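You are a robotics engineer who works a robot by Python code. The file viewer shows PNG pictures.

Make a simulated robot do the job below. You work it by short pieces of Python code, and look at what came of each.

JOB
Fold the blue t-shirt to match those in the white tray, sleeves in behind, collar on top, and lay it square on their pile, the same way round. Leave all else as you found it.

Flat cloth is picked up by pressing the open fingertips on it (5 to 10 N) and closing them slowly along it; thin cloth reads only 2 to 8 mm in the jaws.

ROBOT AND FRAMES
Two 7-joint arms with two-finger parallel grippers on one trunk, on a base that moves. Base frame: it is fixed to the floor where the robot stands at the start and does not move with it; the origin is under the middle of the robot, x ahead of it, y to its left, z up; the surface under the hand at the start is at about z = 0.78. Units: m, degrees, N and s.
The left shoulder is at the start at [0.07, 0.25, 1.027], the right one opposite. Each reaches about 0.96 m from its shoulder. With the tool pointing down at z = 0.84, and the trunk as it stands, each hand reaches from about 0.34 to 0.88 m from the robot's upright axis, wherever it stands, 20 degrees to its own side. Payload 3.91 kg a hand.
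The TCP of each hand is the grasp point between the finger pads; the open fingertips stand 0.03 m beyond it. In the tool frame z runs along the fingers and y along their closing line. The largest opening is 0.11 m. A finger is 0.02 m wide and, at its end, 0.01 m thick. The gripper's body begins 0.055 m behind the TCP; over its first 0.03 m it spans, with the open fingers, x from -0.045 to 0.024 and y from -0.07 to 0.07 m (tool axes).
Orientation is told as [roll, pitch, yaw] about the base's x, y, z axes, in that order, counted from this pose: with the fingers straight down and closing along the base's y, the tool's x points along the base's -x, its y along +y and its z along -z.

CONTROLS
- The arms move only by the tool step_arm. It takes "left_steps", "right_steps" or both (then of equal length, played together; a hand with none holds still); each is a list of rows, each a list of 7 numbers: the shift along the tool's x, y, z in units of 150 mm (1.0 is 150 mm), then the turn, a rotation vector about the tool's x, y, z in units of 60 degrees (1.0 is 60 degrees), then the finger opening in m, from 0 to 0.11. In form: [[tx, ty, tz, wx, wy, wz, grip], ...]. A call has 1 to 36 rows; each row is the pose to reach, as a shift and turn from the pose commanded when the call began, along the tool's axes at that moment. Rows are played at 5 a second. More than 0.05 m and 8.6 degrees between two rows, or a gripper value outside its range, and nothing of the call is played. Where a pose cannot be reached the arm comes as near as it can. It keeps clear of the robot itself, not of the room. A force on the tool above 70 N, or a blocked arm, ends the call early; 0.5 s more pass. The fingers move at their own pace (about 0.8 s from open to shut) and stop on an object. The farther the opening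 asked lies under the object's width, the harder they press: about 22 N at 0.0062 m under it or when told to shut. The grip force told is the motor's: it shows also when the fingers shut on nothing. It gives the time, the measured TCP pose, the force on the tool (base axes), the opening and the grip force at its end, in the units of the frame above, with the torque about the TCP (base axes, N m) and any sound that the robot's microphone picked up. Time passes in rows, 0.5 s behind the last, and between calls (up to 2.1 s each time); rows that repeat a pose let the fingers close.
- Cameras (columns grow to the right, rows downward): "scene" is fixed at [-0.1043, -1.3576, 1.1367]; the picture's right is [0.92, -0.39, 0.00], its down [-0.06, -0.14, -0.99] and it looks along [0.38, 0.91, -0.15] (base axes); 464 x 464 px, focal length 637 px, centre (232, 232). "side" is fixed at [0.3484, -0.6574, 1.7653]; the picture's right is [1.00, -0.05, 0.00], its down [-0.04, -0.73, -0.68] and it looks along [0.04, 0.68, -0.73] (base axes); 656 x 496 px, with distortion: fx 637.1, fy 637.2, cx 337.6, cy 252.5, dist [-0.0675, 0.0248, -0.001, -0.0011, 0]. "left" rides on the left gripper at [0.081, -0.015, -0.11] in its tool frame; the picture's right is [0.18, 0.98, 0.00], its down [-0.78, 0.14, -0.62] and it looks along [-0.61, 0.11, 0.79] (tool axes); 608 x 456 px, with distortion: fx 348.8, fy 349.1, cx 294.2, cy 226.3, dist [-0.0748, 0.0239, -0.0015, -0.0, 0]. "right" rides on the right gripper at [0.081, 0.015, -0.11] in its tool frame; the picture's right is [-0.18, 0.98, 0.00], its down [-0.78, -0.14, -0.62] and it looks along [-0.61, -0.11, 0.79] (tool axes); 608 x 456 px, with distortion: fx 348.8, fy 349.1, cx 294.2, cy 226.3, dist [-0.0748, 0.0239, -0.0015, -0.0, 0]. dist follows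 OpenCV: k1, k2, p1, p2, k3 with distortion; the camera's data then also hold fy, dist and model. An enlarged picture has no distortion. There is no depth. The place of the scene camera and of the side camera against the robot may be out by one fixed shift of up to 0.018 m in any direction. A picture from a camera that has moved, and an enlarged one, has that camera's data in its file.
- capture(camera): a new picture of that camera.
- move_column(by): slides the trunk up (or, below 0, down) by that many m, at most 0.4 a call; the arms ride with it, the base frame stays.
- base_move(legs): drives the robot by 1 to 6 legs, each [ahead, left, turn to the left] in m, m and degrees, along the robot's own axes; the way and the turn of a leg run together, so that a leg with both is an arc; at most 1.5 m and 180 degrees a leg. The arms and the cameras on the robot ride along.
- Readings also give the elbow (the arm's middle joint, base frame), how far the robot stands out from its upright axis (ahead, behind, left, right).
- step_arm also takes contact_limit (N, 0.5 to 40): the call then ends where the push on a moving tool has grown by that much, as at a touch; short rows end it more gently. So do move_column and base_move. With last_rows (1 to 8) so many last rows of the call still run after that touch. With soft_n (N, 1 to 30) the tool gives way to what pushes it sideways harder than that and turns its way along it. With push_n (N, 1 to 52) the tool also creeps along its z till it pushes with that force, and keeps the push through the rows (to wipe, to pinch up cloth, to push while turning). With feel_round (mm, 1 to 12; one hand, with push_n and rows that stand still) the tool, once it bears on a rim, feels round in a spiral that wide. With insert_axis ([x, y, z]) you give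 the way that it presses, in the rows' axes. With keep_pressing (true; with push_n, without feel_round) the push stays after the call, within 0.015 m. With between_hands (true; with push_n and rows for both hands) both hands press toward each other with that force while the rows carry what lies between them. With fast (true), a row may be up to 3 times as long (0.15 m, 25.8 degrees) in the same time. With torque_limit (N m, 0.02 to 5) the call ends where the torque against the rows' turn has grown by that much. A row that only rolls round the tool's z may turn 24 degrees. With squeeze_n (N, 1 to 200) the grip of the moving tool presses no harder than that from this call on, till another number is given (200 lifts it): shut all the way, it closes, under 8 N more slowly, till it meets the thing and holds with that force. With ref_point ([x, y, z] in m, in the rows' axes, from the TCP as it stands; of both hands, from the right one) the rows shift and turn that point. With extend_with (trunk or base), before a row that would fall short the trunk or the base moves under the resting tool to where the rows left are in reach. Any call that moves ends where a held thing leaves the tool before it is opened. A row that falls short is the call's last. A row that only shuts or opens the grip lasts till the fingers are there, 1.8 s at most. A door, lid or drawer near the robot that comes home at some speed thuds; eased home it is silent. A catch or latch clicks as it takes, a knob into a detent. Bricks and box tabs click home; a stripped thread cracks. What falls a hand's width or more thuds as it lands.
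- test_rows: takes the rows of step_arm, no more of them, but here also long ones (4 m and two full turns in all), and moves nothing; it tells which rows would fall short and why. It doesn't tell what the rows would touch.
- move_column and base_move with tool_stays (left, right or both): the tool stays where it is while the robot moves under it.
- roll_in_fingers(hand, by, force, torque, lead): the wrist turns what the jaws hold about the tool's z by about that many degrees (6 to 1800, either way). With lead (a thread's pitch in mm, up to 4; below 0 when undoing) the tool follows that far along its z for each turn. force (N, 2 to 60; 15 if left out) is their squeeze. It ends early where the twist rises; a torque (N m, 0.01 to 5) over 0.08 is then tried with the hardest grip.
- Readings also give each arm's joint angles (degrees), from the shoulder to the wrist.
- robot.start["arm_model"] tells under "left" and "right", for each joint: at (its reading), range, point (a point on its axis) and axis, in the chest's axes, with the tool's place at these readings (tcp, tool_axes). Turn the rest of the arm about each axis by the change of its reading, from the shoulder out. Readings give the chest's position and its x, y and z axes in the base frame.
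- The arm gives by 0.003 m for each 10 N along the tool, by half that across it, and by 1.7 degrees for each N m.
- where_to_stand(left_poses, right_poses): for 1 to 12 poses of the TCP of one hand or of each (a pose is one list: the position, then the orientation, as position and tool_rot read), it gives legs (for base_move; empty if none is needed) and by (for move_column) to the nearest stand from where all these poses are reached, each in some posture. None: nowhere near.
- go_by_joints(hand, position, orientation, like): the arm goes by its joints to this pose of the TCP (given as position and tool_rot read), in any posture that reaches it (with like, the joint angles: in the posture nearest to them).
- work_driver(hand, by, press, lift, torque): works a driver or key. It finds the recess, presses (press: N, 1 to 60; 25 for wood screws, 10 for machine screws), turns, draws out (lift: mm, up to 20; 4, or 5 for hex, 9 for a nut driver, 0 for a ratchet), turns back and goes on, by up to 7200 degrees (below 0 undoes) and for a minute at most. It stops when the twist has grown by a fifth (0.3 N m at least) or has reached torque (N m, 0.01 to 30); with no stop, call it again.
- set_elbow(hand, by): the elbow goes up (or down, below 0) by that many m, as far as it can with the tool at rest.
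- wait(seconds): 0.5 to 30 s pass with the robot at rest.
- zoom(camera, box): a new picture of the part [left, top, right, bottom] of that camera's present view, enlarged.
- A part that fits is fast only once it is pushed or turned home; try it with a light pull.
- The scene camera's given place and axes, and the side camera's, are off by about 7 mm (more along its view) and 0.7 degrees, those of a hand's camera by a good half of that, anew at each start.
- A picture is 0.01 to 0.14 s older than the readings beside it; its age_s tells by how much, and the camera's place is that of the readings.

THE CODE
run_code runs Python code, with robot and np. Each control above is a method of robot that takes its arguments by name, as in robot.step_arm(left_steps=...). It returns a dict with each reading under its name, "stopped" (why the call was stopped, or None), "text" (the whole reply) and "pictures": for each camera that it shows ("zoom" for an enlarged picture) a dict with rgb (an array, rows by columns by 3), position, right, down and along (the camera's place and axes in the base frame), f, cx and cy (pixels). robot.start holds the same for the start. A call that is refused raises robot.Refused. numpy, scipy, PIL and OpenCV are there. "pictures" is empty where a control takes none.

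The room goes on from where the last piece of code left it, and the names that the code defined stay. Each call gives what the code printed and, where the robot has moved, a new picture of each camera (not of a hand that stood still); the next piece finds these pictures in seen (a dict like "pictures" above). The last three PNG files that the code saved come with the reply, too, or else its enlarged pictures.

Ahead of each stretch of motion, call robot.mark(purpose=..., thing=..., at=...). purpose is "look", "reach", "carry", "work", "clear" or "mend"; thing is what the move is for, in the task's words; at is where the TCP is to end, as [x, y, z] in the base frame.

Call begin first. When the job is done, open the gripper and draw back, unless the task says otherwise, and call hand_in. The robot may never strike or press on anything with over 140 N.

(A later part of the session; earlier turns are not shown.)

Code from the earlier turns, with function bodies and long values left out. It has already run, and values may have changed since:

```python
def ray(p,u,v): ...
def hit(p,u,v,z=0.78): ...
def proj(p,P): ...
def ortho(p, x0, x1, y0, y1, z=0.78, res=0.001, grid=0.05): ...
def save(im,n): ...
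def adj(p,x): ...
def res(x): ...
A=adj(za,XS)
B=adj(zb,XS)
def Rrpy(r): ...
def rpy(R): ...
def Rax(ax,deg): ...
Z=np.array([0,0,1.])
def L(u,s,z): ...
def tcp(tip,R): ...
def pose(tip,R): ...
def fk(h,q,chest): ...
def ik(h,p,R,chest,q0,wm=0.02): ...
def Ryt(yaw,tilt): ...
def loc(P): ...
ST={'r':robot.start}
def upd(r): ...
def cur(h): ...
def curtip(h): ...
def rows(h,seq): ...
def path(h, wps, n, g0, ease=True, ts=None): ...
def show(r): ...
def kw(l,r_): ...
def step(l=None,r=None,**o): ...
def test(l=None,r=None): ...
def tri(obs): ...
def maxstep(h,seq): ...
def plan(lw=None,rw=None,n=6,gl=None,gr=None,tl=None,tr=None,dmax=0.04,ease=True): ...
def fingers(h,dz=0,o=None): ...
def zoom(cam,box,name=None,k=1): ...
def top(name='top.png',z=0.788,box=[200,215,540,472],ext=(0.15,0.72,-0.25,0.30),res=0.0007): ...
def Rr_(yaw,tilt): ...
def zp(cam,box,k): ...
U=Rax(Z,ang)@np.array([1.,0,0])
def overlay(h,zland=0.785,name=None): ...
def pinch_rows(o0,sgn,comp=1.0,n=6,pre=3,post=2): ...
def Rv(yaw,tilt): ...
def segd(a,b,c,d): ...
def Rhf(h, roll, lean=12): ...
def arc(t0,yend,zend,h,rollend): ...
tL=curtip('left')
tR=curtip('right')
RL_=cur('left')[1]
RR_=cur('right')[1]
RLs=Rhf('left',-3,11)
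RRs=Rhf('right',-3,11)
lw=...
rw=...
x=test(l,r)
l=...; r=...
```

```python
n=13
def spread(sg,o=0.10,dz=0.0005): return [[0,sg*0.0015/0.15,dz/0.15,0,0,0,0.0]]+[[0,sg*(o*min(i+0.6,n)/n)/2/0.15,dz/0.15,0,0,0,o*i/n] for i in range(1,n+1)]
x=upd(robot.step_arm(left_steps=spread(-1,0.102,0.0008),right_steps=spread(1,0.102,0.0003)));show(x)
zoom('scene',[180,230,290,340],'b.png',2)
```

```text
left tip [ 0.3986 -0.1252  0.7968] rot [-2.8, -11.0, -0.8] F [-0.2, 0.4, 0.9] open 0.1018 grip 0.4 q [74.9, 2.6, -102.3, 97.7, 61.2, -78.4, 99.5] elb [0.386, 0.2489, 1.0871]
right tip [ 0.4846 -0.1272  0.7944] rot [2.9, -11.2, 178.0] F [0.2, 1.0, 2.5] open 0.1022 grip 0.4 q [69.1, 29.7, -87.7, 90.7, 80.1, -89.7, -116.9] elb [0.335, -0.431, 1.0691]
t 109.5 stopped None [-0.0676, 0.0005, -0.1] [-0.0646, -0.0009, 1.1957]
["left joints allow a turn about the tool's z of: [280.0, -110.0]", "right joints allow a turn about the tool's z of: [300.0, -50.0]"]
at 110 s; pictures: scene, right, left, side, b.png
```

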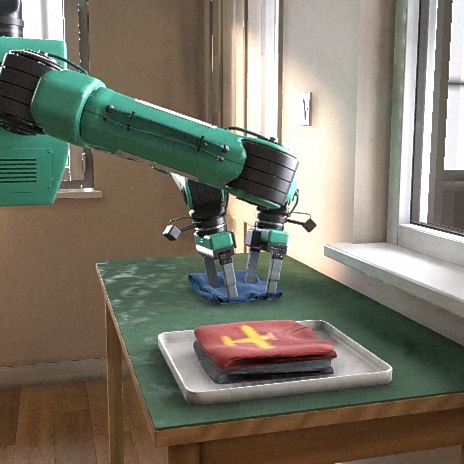

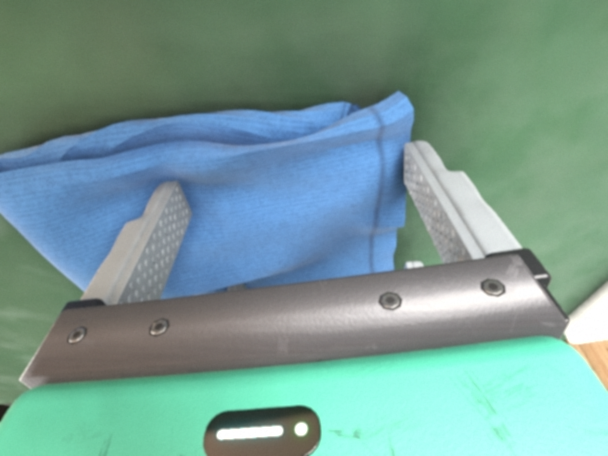

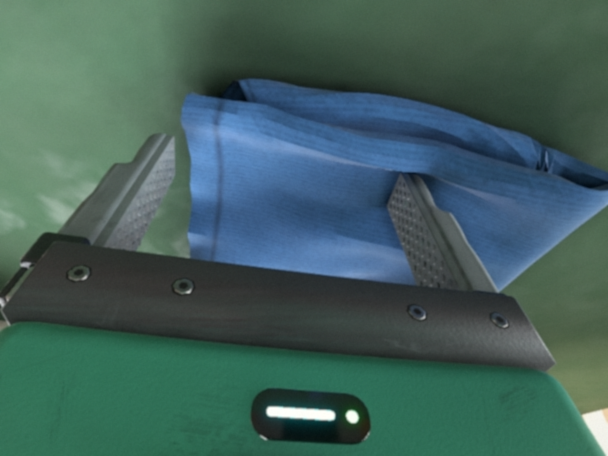

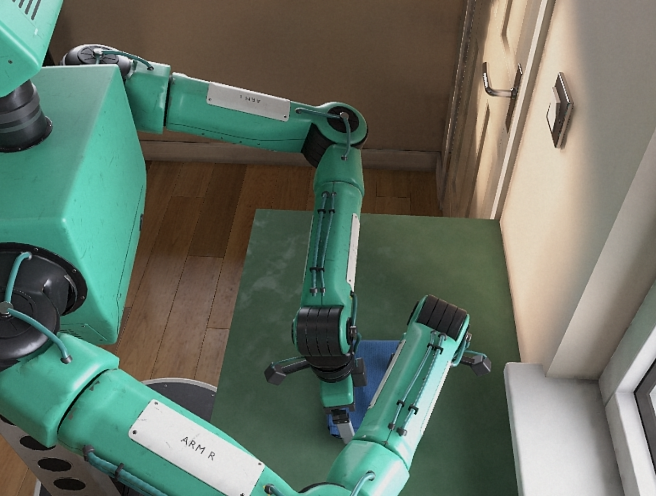

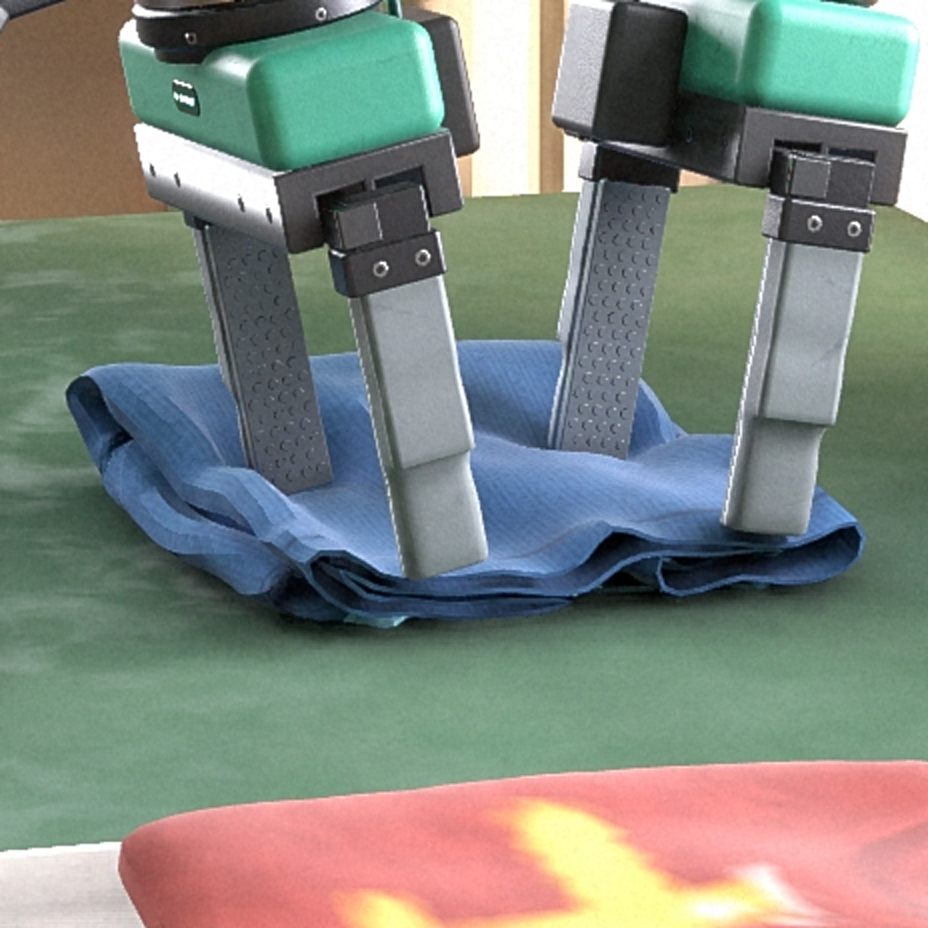

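```python
def ikb(h,tip,R,head,q0,base=np.array([-0.0676,0.0005,0]),cz=1.196):
    Rb=Rax(Z,head);return ik(h,Rb.T@(tcp(tip,R)-base),Rb.T@R,np.array([0.003,0,cz]),q0)
def pair(c,rot,roll,sp=0.10,lean=12):
    Q=Rax(Z,rot);u=Q@U
    return (np.array(c)-u*sp/2,Q@Rhf('left',roll,lean)),(np.array(c)+u*sp/2,Q@Rhf('right',roll,lean))
for head in (-35,-50,-65):
    ql=np.array(ST['r']['left_joint angles']);qr=np.array(ST['r']['right_joint angles']);print(head)
    for c,rot,ro in (([0.405,-0.512,0.99],-95.6,0),([0.33,-0.503,0.94],-95.6,15),([0.272,-0.496,0.85],-95.6,35)):
        (a,Ra),(b,Rb_)=pair(c,rot,ro)
        ql,el=ikb('left',a,Ra,head,ql);qr,er=ikb('right',b,Rb_,head,qr)
        ch=np.array([0.003,0,1.196]);Pl=fk('left',ql,ch)[2];Pr=fk('right',qr,ch)[2];Wd=lambda p:(Rax(Z,head)@p+[-0.0676,0,0]).round(2)
        print(' ',ql.round(),round(el,2),qr.round(),round(er,2),Wd(Pl[3]),Wd(Pr[3]),round(segd(Pl[3],Pl[5],Pr[3],Pr[5]),3))
robot.mark(purpose='reach',thing='fold of the folded blue t-shirt',at=[0.444,-0.018,0.82])
tL=curtip('left');tR=curtip('right')
RLh=Rhf('left',0,11);RRh=Rhf('right',0,11)
lw=[(tL+[0,0,0.028],RLs,0.102),(np.array([0.394,-0.07,0.848]),RLh,0.07),(np.array([0.392,-0.017,0.84]),RLh,0.046)]
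rw=[(tR+[0,0,0.028],RRs,0.102),(np.array([0.492,-0.074,0.846]),RRh,0.07),(np.array([0.496,-0.022,0.838]),RRh,0.046)]
l,r=plan(lw,rw,n=10,tl=[0,.25,.62,1],tr=[0,.25,.62,1])
x=test(l,r)
if 'every row' in x['text']:
    step(l,r);pl=overlay('left',0.795);pr=overlay('right',0.793);zoom('scene',[180,230,290,340],'b.png',2)
```

```text
-35
  [ 90.   5. -88.  71.  88. -80.   4.] 0.0 [ 90.  32. -89.  69. 101. -89. -81.] 0.0 [ 0.47 -0.05  1.2 ] [ 0.02 -0.6   1.2 ] 0.192
  [ 89.   1. -96.  86.  71. -79.  24.] 0.0 [ 79.  50. -83.  96.  91. -72. -75.] 0.0 [ 0.45 -0.07  1.19] [-0.1  -0.64  1.15] 0.192
  [  77.   -8. -104.   89.   43.  -91.   38.] 0.0 [ 55.  64. -74. 110.  73. -44. -77.] 0.0 [ 0.4  -0.12  1.11] [-0.22 -0.62  1.09] 0.192
-50
  [ 90.  27. -90.  88.  88. -79.  14.] 0.0 [ 89.   5. -87.  46. 100. -92. -92.] 0.0 [ 0.53 -0.06  1.2 ] [ 0.03 -0.53  1.19] 0.191
  [ 91.  20. -99. 100.  70. -80.  34.] 0.0 [ 81.  27. -84.  81.  91. -74. -82.] 0.0 [ 0.51 -0.11  1.2 ] [-0.11 -0.6   1.14] 0.192
  [  85.    6. -111.  101.   49.  -91.   52.] 0.0 [ 60.  42. -75.  98.  75. -52. -85.] 0.0 [ 0.44 -0.18  1.15] [-0.23 -0.58  1.05] 0.192
-65
  [ 90.  50. -89. 102.  86. -80.  21.] 0.0 [  91.  -23.  -90.   17.  102.  -91. -108.] 1.77 [ 0.57 -0.08  1.2 ] [ 0.05 -0.42  1.2 ] 0.179
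  [ 91.  41. -99. 113.  68. -83.  42.] 0.0 [ 82.   4. -85.  63.  94. -76. -93.] 0.0 [ 0.54 -0.14  1.2 ] [-0.1  -0.53  1.15] 0.191
  [  87.   22. -114.  112.   50.  -93.   62.] 0.0 [ 64.  21. -78.  84.  78. -55. -95.] 0.0 [ 0.47 -0.24  1.17] [-0.23 -0.53  1.03] 0.192
every row is in reach
left tip [ 0.3922 -0.0173  0.8389] rot [-0.6, -11.2, -1.4] F [0.0, -0.3, -0.4] open 0.0456 grip 0.0 q [79.5, 17.1, -101.7, 113.6, 63.2, -81.8, 99.1] elb [0.381, 0.3489, 1.1218]
right tip [ 0.4961 -0.0221  0.8369] rot [0.2, -10.9, 178.5] F [-0.1, -0.2, 0.1] open 0.0456 grip 0.0 q [71.9, 17.9, -85.3, 84.8, 82.8, -91.6, -112.0] elb [0.3691, -0.354, 1.0778]
t 112.0 stopped None [-0.0676, 0.0005, -0.1] [-0.0643, -0.0001, 1.1962]
["left joints allow a turn about the tool's z of: [280.0, -100.0]", "right joints allow a turn about the tool's z of: [290.0, -60.0]"]
at 112 s; pictures: scene, right, left, side, left.png, right.png, b.png
```

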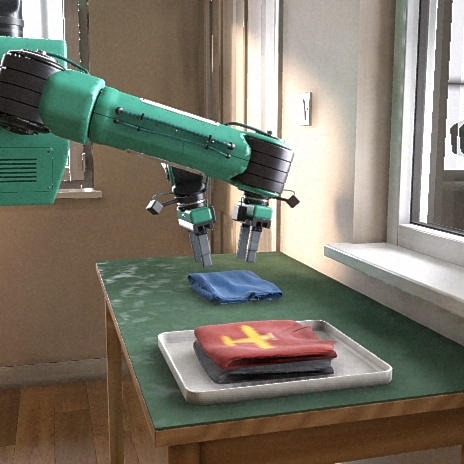

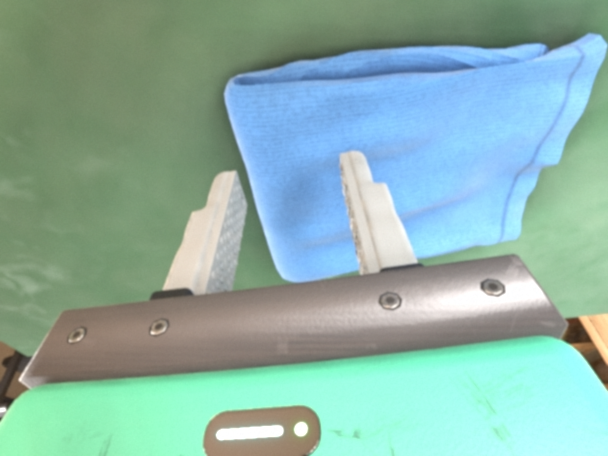

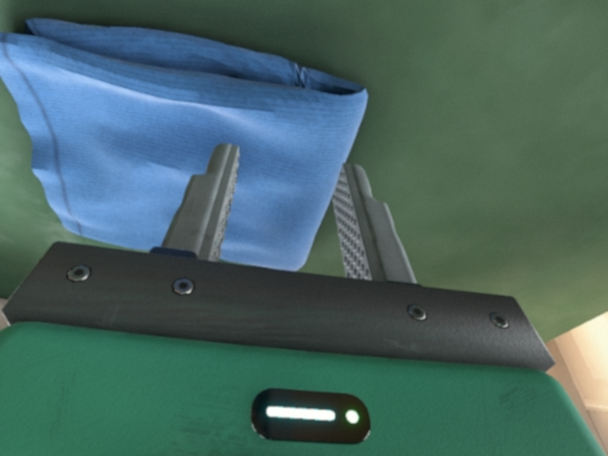

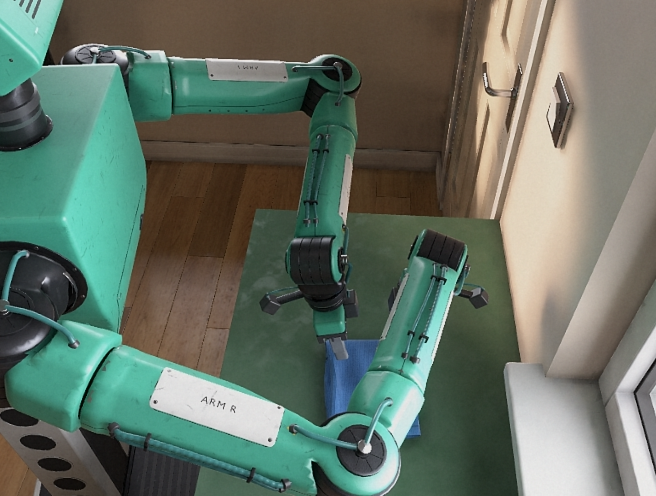

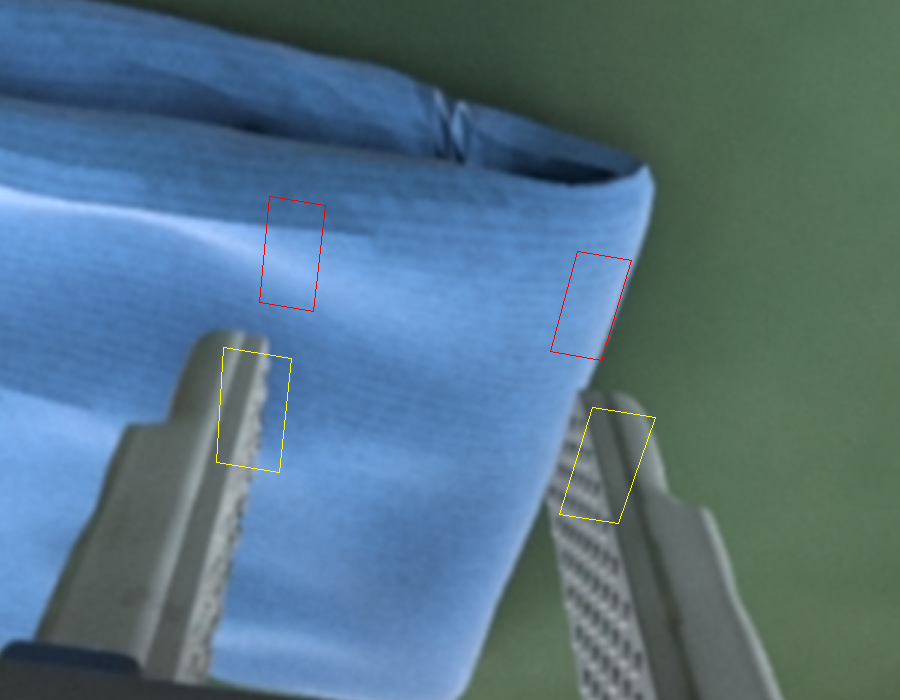

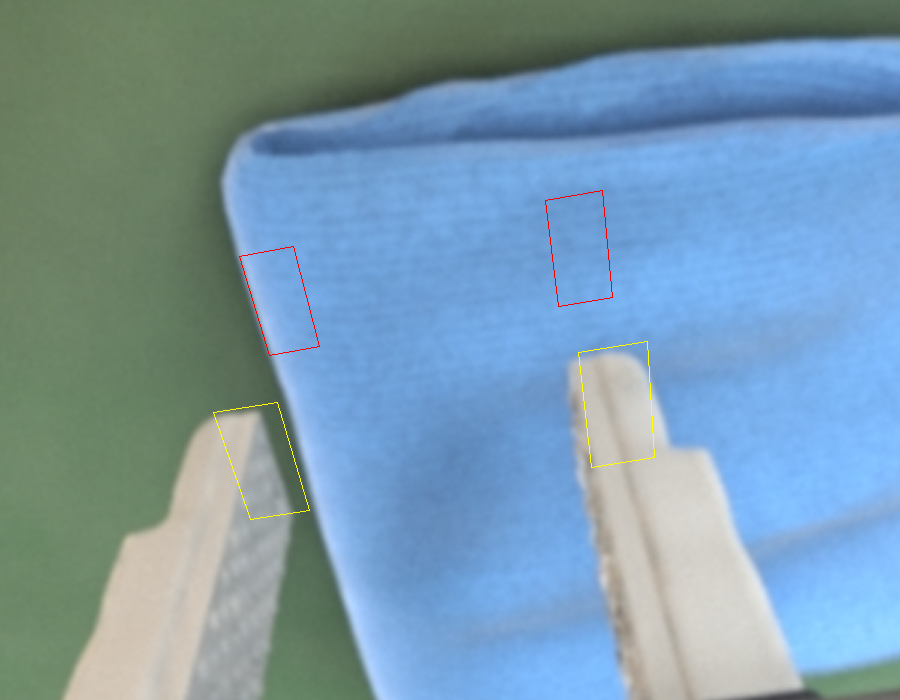

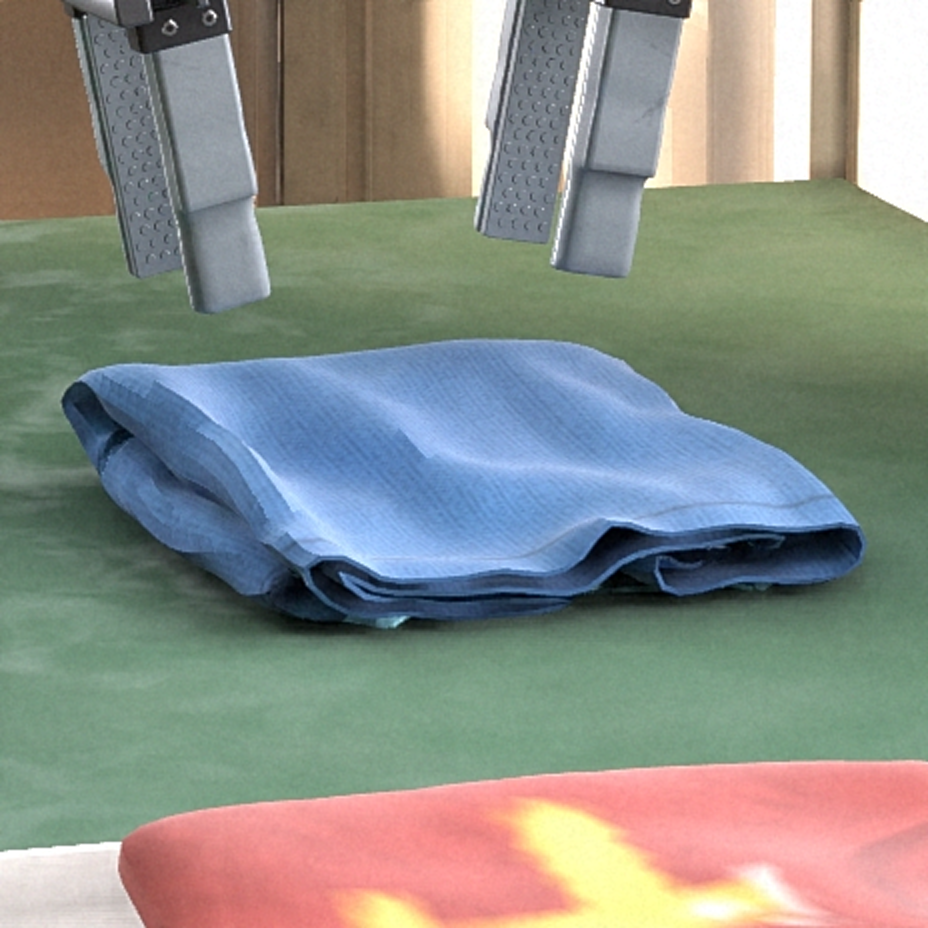

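```python
scx=zp('scene',[180,230,290,340],2)
print('near corner',tri([(seen['left'],366,91),scx(68,392)]),tri([(seen['left'],366,91),(seen['right'],284,279)]))
print('kink',tri([(seen['left'],300,70),scx(105,475)]))
print('far corner',tri([(seen['right'],231,80),(seen['left'],301,268)]))
print('hem near',tri([(seen['left'],70,235),(seen['right'],598,35)]))
for z_ in (0.795,0.803,0.81):
    print(z_,[hit(seen['left'],*uv,z_).round(3) for uv in((368,97),(346,162),(318,232))],[hit(seen['right'],*uv,z_).round(3) for uv in((224,95),(243,160),(270,255))])
save(ortho(seen['left'],0.32,0.58,-0.22,0.06,z=0.802,res=0.0004),'a.png');save(ortho(seen['right'],0.32,0.58,-0.22,0.06,z=0.802,res=0.0004),'b.png')
zoom('left',[250,30,400,143],'c.png',1.5)
```

```text
near corner (array([0.3626, 0.0109, 0.8048]), [array([-1.6,  3.6]), array([-3. ,  1.1])]) (array([0.3619, 0.0125, 0.8026]), [array([1.5, 0.5]), array([ 0.9, -0.3])])
kink (array([ 0.3637, -0.0207,  0.7892]), [array([-0.3,  0.8]), array([-0.8,  0.2])])
far corner (array([0.5278, 0.0048, 0.7932]), [array([-5.1,  1.6]), array([-2.9, -1. ])])
hem near (array([ 0.5147, -0.1754,  0.7975]), [array([ 4.6, -1.6]), array([8.7, 0.9])])
0.795 [array([0.368, 0.016, 0.795]), array([0.411, 0.015, 0.795]), array([0.477, 0.012, 0.795])] [array([0.522, 0.008, 0.795]), array([0.481, 0.011, 0.795]), array([0.387, 0.019, 0.795])]
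0.803 [array([0.364, 0.013, 0.803]), array([0.405, 0.013, 0.803]), array([0.468, 0.01 , 0.803])] [array([0.526, 0.005, 0.803]), array([0.487, 0.008, 0.803]), array([0.397, 0.016, 0.803])]
0.81 [array([0.361, 0.012, 0.81 ]), array([0.4  , 0.011, 0.81 ]), array([0.46 , 0.008, 0.81 ])] [array([0.529, 0.003, 0.81 ]), array([0.492, 0.006, 0.81 ]), array([0.406, 0.014, 0.81 ])]
at 112 s; pictures: a.png, b.png, c.png
```

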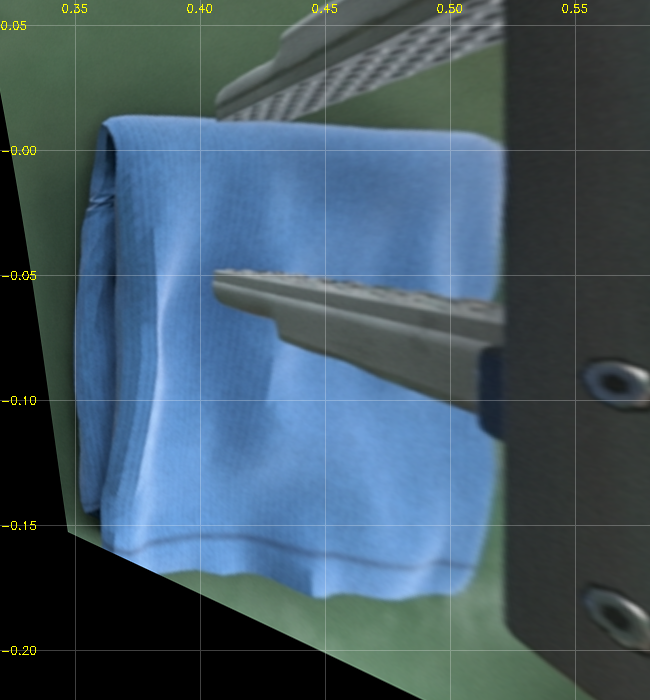

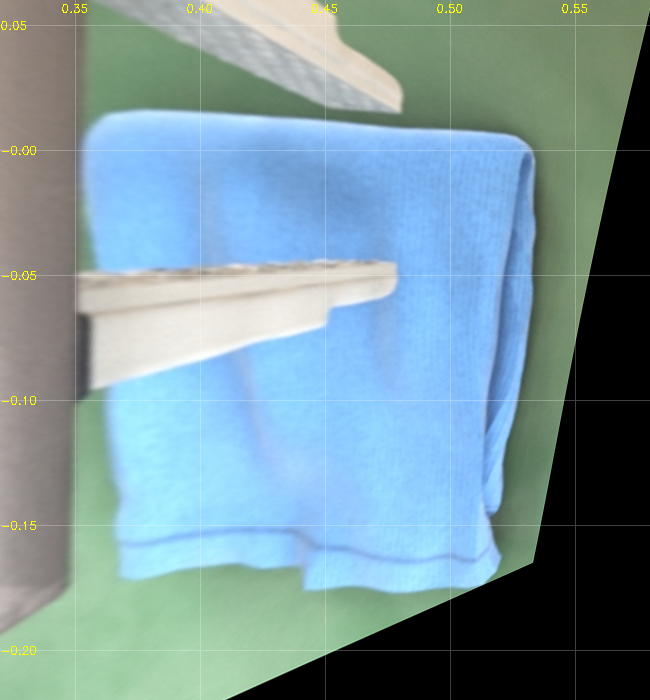

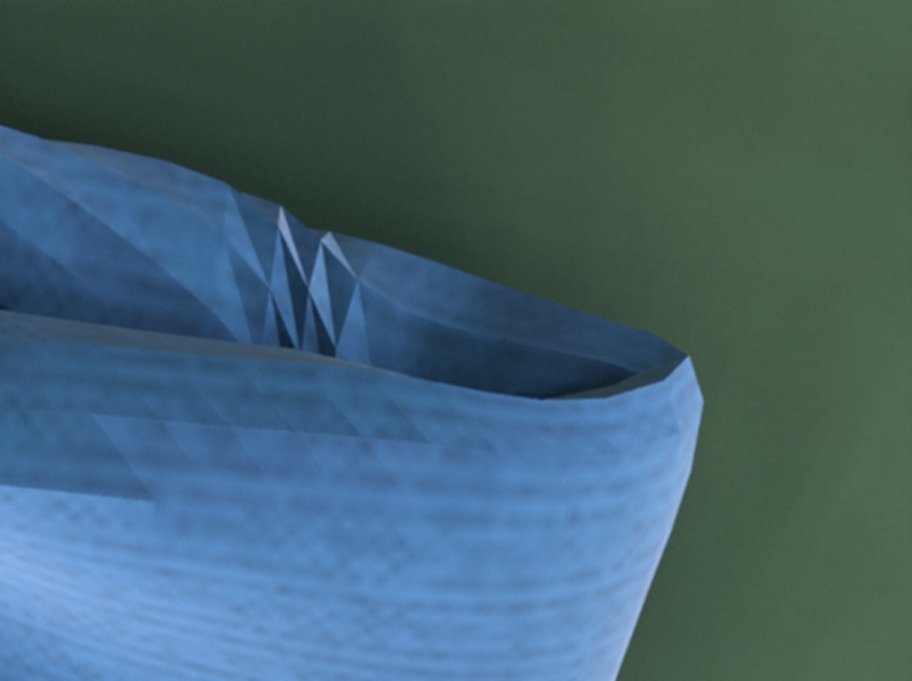

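```python
ang=-2.8;U=Rax(Z,ang)@np.array([1.,0,0]);V=Rax(Z,ang)@np.array([0,1.,0])
ZT={'left':0.7828,'right':0.7792}   # table, as each arm reckons it
def lowpad(h,R,o):  # offset tip centre -> front edge middle of the lower pad, and lowest corner height
    sg=-np.sign(R[2,1]);e=R[:,1]*sg*o/2
    low=min((R@np.array([x,sg*(o/2+0.0085),0]))[2] for x in(-.01,.01))
    return e,low
def scoop(h,x,y,R,o,clr=0.0015):
    e,low=lowpad(h,R,o);return np.array([x-e[0],y-e[1],ZT[h]+clr-low])
for tilt in (38,44,50):
    Rl=Rhf('left',-tilt,7);Rr=Rhf('right',-tilt,7)
    l=[(scoop('left',0.390,0.028,Rl,0.05),Rl,0.05),(scoop('left',0.389,-0.002,Rl,0.05),Rl,0.05)]
    r=[(scoop('right',0.497,0.022,Rr,0.05),Rr,0.05),(scoop('right',0.496,-0.008,Rr,0.05),Rr,0.05)]
    print(tilt,l[0][0].round(3),r[0][0].round(3));test(l,r)
```

```text
38 [0.389 0.008 0.806] [0.496 0.002 0.802]
every row is in reach
44 [0.389 0.01  0.808] [0.496 0.004 0.805]
every row is in reach
50 [0.389 0.012 0.811] [0.496 0.006 0.807]
every row is in reach
at 112 s; pictures: scene, side
```

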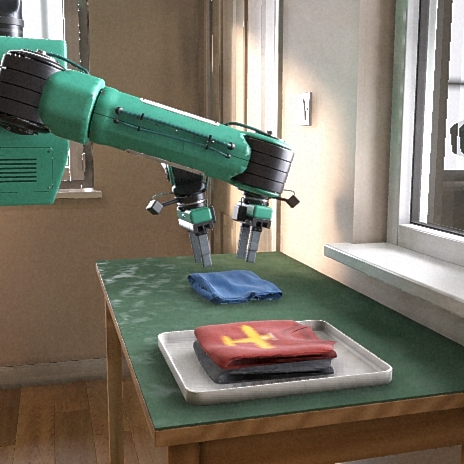

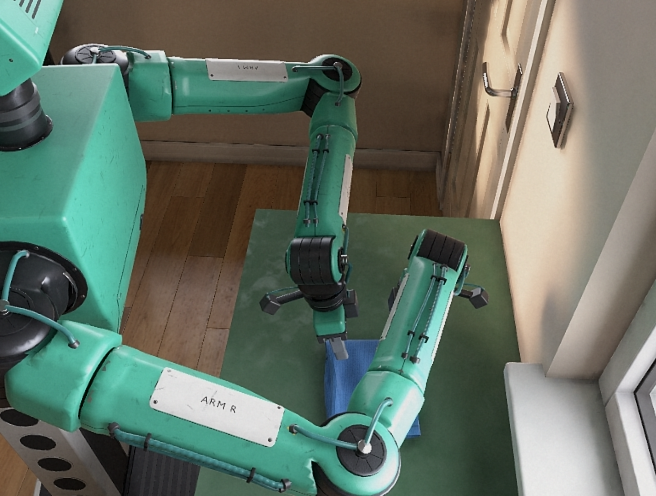

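```python
RLg=Rhf('left',-50,7);RRg=Rhf('right',-50,7)
aL=scoop('left',0.390,0.026,RLg,0.05,0.004);aR=scoop('right',0.497,0.020,RRg,0.05,0.004)
ch=np.array(ST['r']['chest position'])
for h,a,R in(('left',aL,RLg),('right',aR,RRg)):
    q,e=ik(h,tcp(a,R),R,ch,np.array(ST['r'][h+'_joint angles']));print(h,q.round(),round(e,2),fk(h,q,ch)[2][[3,5]].round(2))
lw=[(aL+[0,-0.004,0.027],Rhf('left',-36,8),0.05),(aL,RLg,0.05)]
rw=[(aR+[0,-0.004,0.027],Rhf('right',-36,8),0.05),(aR,RRg,0.05)]
l,r=plan(lw,rw,n=10,tl=[0,.62,1],tr=[0,.62,1])
x=test(l,r)
```

```text
left [ 47.  44. -79. 115.  74. -37.  60.] 0.0 [[0.22 0.52 1.  ]
 [0.37 0.18 0.95]]
right [  77.  -15. -116.   48.   85. -114. -109.] 0.0 [[ 0.37 -0.13  1.11]
 [ 0.53  0.17  0.95]]
every row is in reach
at 112 s; pictures: scene, side
```

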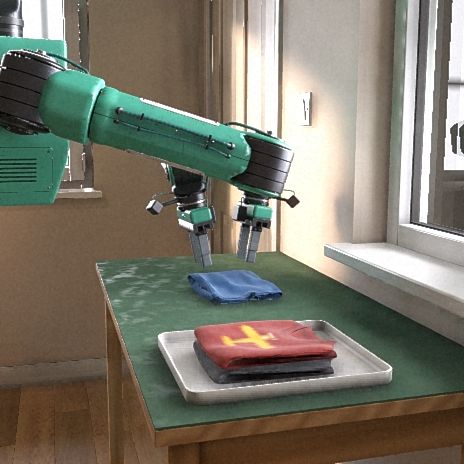

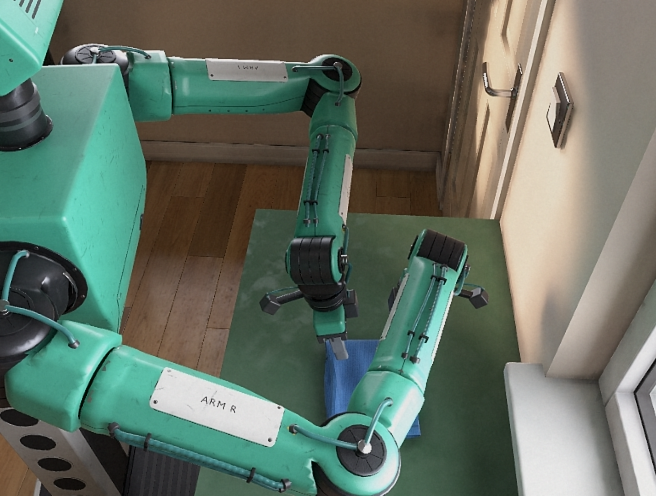

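```python
step(l,r)
zoom('left',[170,40,430,235],'a.png',1.5);zoom('right',[170,40,430,235],'b.png',1.5);zoom('scene',[170,220,290,340],'c.png',2)
```

```text
left tip [0.3894 0.01   0.8139] rot [-49.8, -4.5, 2.6] F [0.1, -0.1, 1.8] open 0.0486 grip 0.1 q [62.1, 44.8, -96.3, 115.9, 72.7, -27.2, 67.6] elb [0.2629, 0.518, 1.0548]
right tip [0.4961 0.0043 0.8099] rot [50.3, -4.6, 171.9] F [0.8, 0.6, -0.3] open 0.0486 grip 0.1 q [78.8, -15.4, -118.3, 49.6, 87.9, -113.1, -107.9] elb [0.372, -0.127, 1.1142]
t 115.2 stopped None [-0.0676, 0.0005, -0.1] [-0.0645, 0.0019, 1.1964]
["left joints allow a turn about the tool's z of: [360.0, -110.0]", "right joints allow a turn about the tool's z of: [280.0, -60.0]"]
at 115 s; pictures: scene, right, left, side, a.png, b.png, c.png
```

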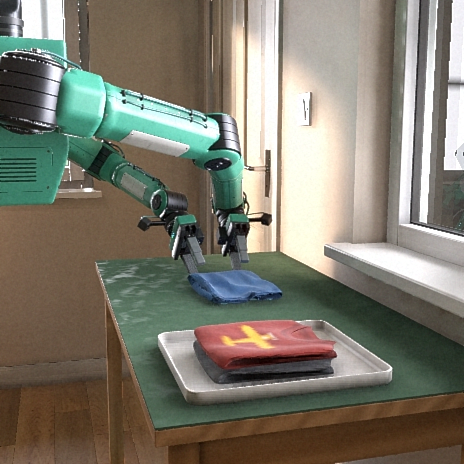

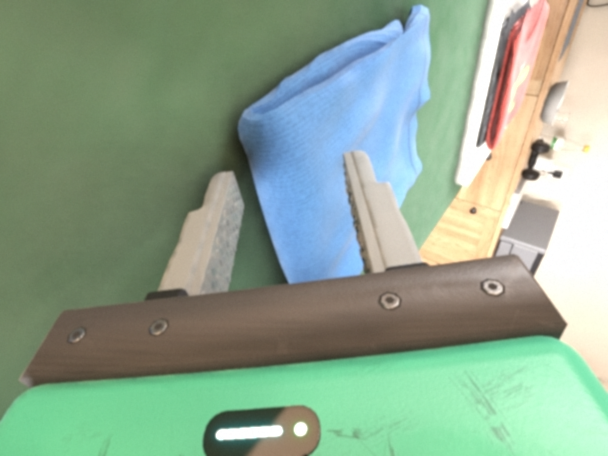

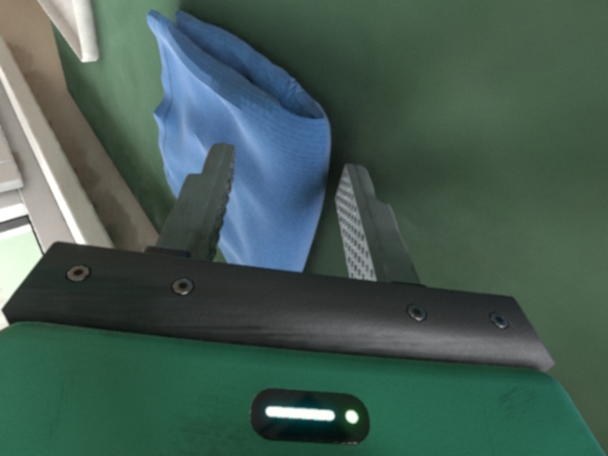

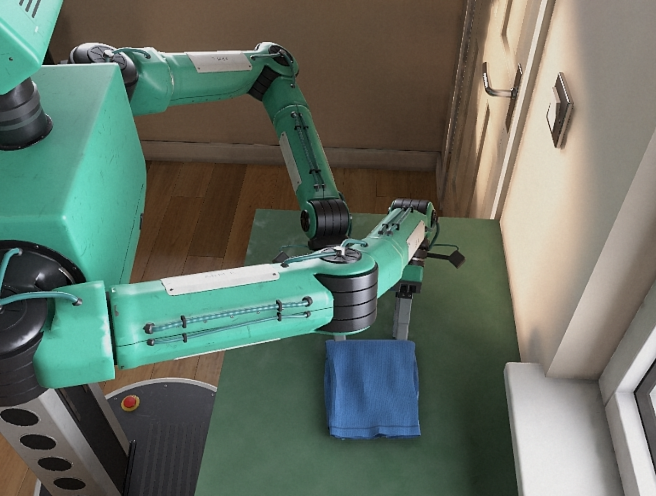

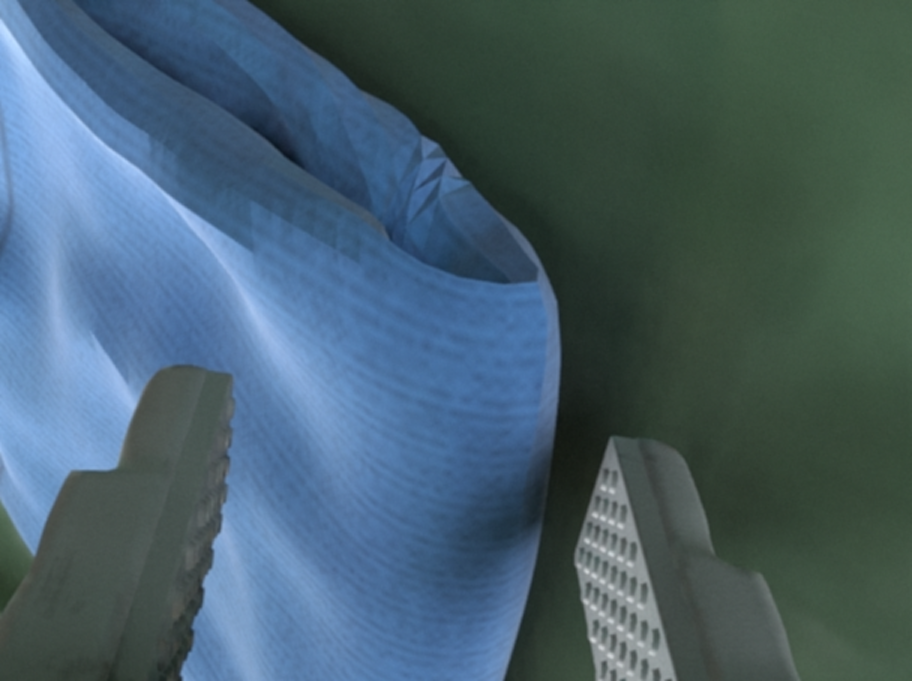

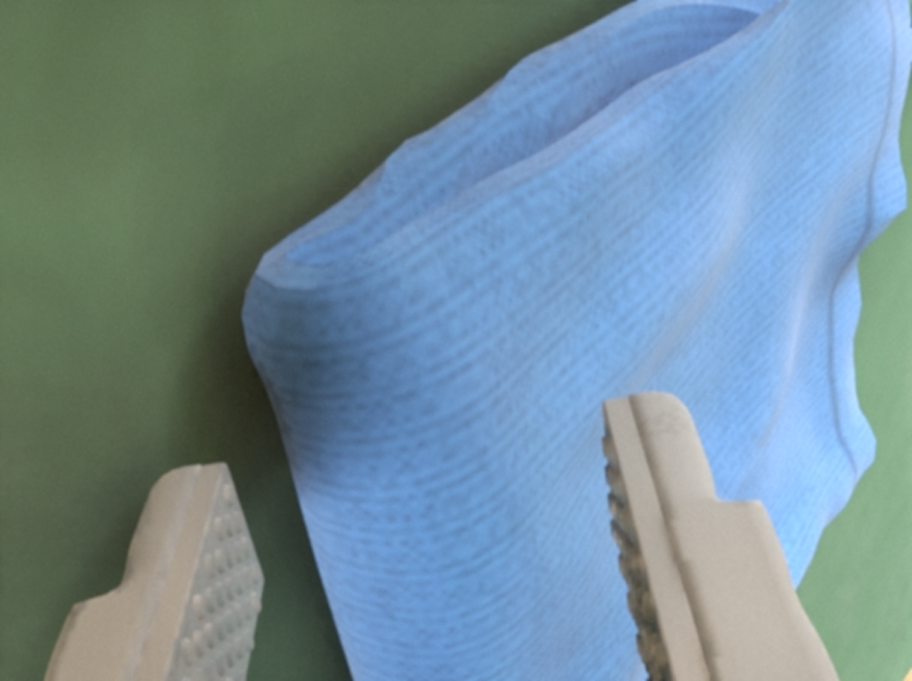

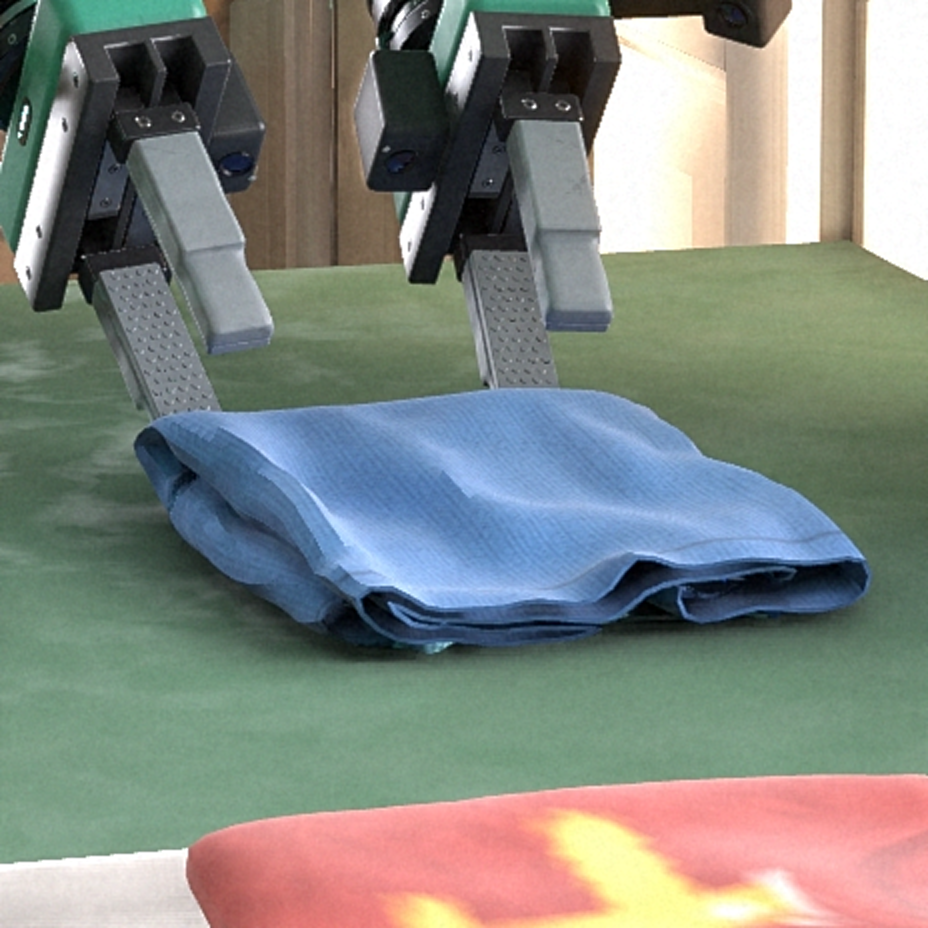

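```python
PZ=zoom('right',[430,0,608,190],'a.png',2)
top('b.png',z=0.80,box=[290,300,460,470],ext=(0.32,0.58,-0.22,0.06),res=0.0004)
print(PZ['rgb'].shape)
```

```text
(454, 608, 3)
at 115 s; pictures: a.png, b.png
```

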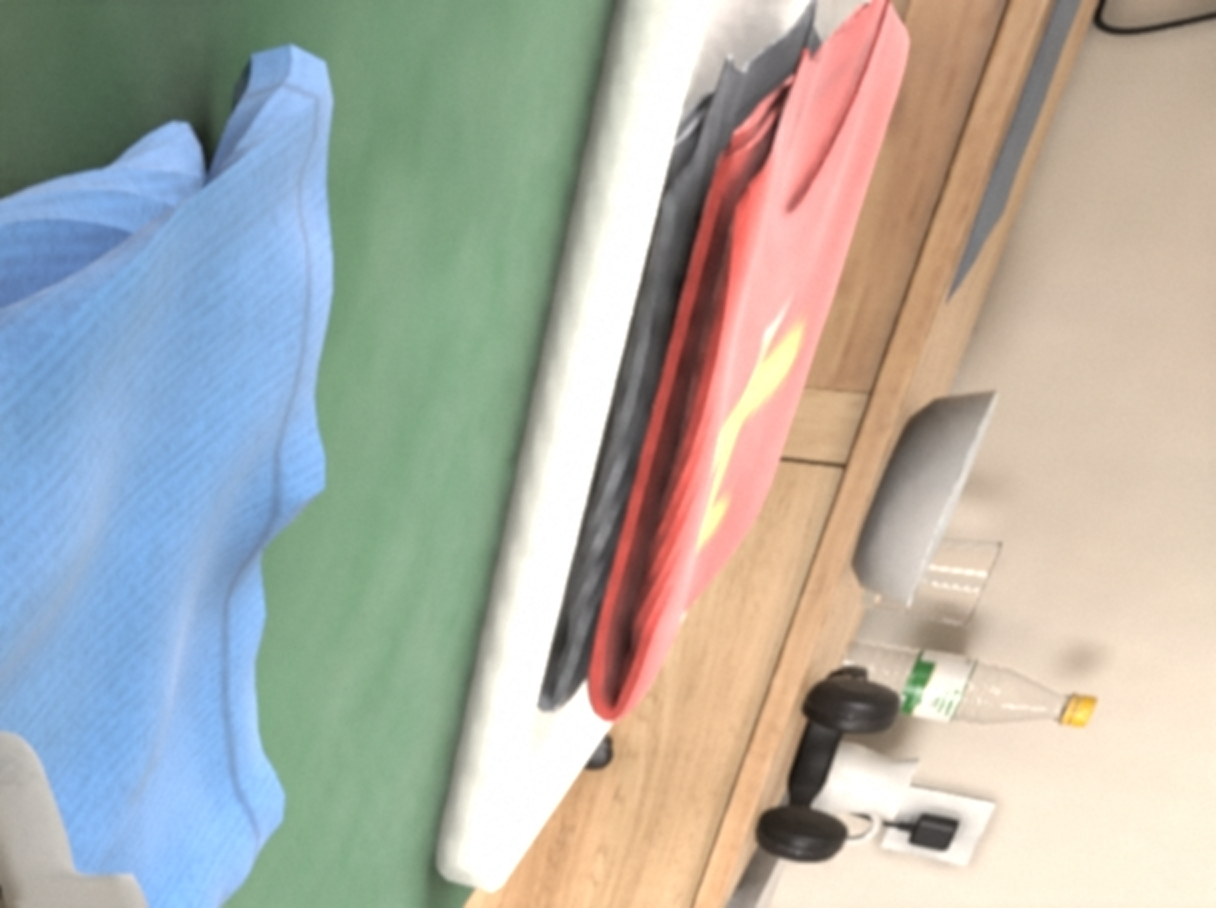

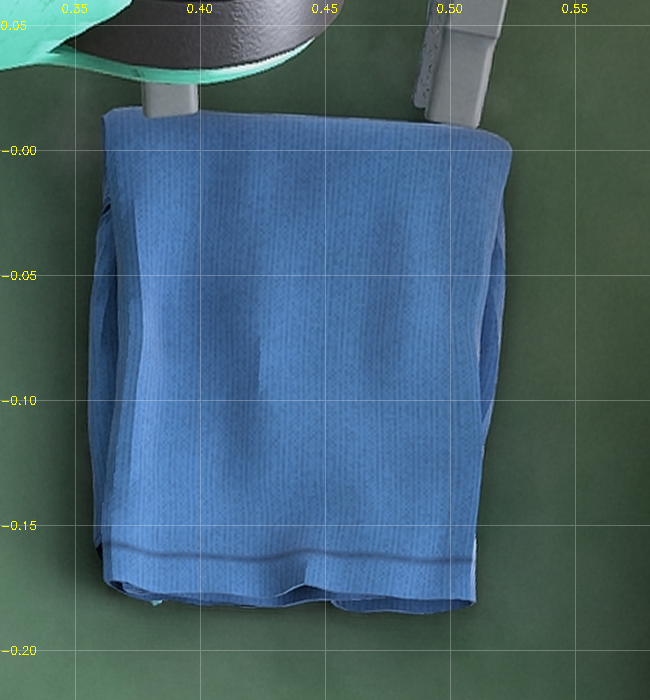

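```python
print('red fold left',tri([(PZ,608/2,718/2),(A,105/2,258/2)]))
print('gray fold left',tri([(PZ,548/2,709/2),(A,95/2,412/2)]))
print('red tip left',tri([(PZ,805/2,50/2),(B,541/2,195/2)]))
print('red tip right',tri([(PZ,885/2,-3/2),(B,830/2,372/2)]))
print('plane nose',tri([(PZ,775/2,330/2),(B,85/2,300/2)]))
dz=np.array([0,-0.004,-0.011])
l,r=plan([(aL+dz,RLg,0.05)],[(aR+dz,RRg,0.05)],n=5,gl=0.05,gr=0.05,ease=False)
step(l,r,contact_limit=3)
```

```text
red fold left (array([ 0.2325, -0.4091,  0.812 ]), [array([-0.6, -1.5]), array([-3.4, -2.4])])
gray fold left (array([ 0.2289, -0.4133,  0.7918]), [array([-0.7, -2.5]), array([-5.8, -3.8])])
red tip left (array([ 0.4196, -0.4562,  0.8119]), [array([ 6.2, -8.3]), array([-13.4,   5.2])])
red tip right (array([ 0.4048, -0.5523,  0.815 ]), [array([ 11.9, -13.5]), array([-26.1,  13.6])])
plane nose (array([ 0.3315, -0.4875,  0.8174]), [array([ 2.6, -6.7]), array([-14.6,   0.1])])
left tip [0.3892 0.0079 0.8113] rot [-49.8, -4.5, 2.6] F [0.1, -0.5, -0.1] open 0.0486 grip 0.1 q [61.7, 44.5, -96.2, 115.5, 72.5, -27.1, 67.6] elb [0.2631, 0.5162, 1.053]
right tip [0.4956 0.0029 0.808 ] rot [50.4, -4.7, 171.8] F [-0.9, 0.9, 2.4] open 0.0505 grip 0.1 q [78.6, -15.2, -118.3, 49.6, 87.6, -113.1, -107.9] elb [0.372, -0.1281, 1.1121]
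t 116.3 stopped stopped in row 3 (right hand): the force on the tool changed by as much as was asked; the commanded pose now lies on the row's line, as far along as the tool got [-0.0676, 0.0005, -0.1] [-0.065, 0.0019, 1.1964]
["left joints allow a turn about the tool's z of: [360.0, -110.0]", "right joints allow a turn about the tool's z of: [280.0, -60.0]", "stopped in row 3 (right hand): the force on the tool changed by as much as was asked; the commanded pose now lies on the row's line, as far along as the tool got"]
at 116 s; pictures: scene, side
```

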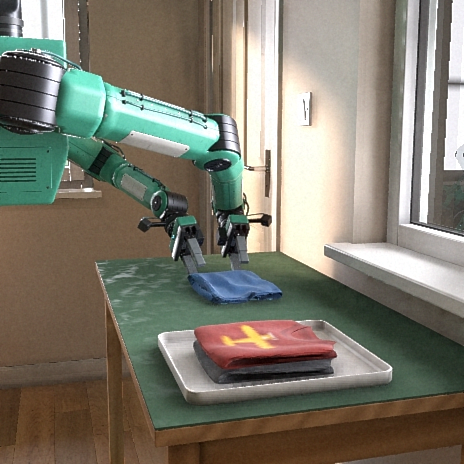

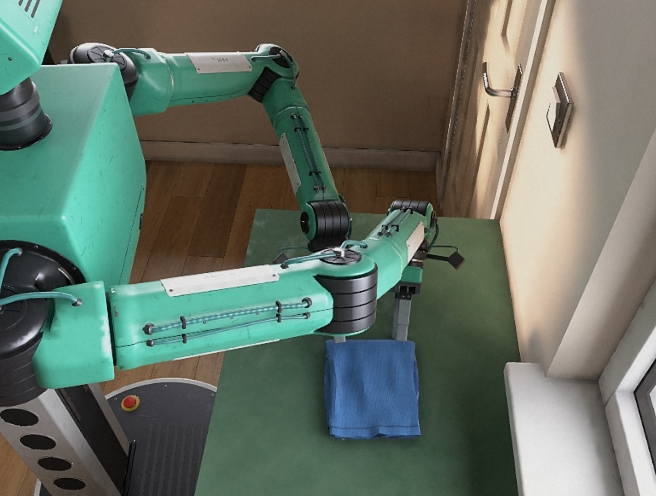

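```python
bL=curtip('left')-0.029*V;bL[2]=0.8108;bR=curtip('right')-0.030*V;bR[2]=0.8086
l,r=plan([(bL,RLg,0.05)],[(bR,RRg,0.05)],n=6,gl=0.05,gr=0.05,ease=False)
step(l,r,contact_limit=8)
zoom('left',[170,40,430,235],'a.png',1.5);zoom('right',[170,40,430,235],'b.png',1.5);zoom('scene',[170,220,290,340],'c.png',2)
```

```text
left tip [0.3887 0.0056 0.8108] rot [-50.3, -4.2, 2.6] F [0.2, 0.3, 0.4] open 0.0486 grip 0.0 q [61.3, 44.3, -96.1, 115.3, 73.0, -26.7, 67.2] elb [0.263, 0.5151, 1.0511]
right tip [4.958e-01 6.000e-04 8.080e-01] rot [50.4, -4.6, 171.8] F [0.3, 0.1, 1.1] open 0.0505 grip 0.1 q [78.6, -14.8, -118.0, 50.2, 87.4, -113.2, -107.7] elb [0.373, -0.131, 1.112]
t 117.3 stopped stopped in row 3 (right hand): the force on the tool changed by as much as was asked; the commanded pose now lies on the row's line, as far along as the tool got [-0.0676, 0.0005, -0.1] [-0.0647, 0.002, 1.1964]
["left joints allow a turn about the tool's z of: [360.0, -110.0]", "right joints allow a turn about the tool's z of: [280.0, -60.0]", "stopped in row 3 (right hand): the force on the tool changed by as much as was asked; the commanded pose now lies on the row's line, as far along as the tool got"]
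at 117 s; pictures: scene, side, a.png, b.png, c.png
```

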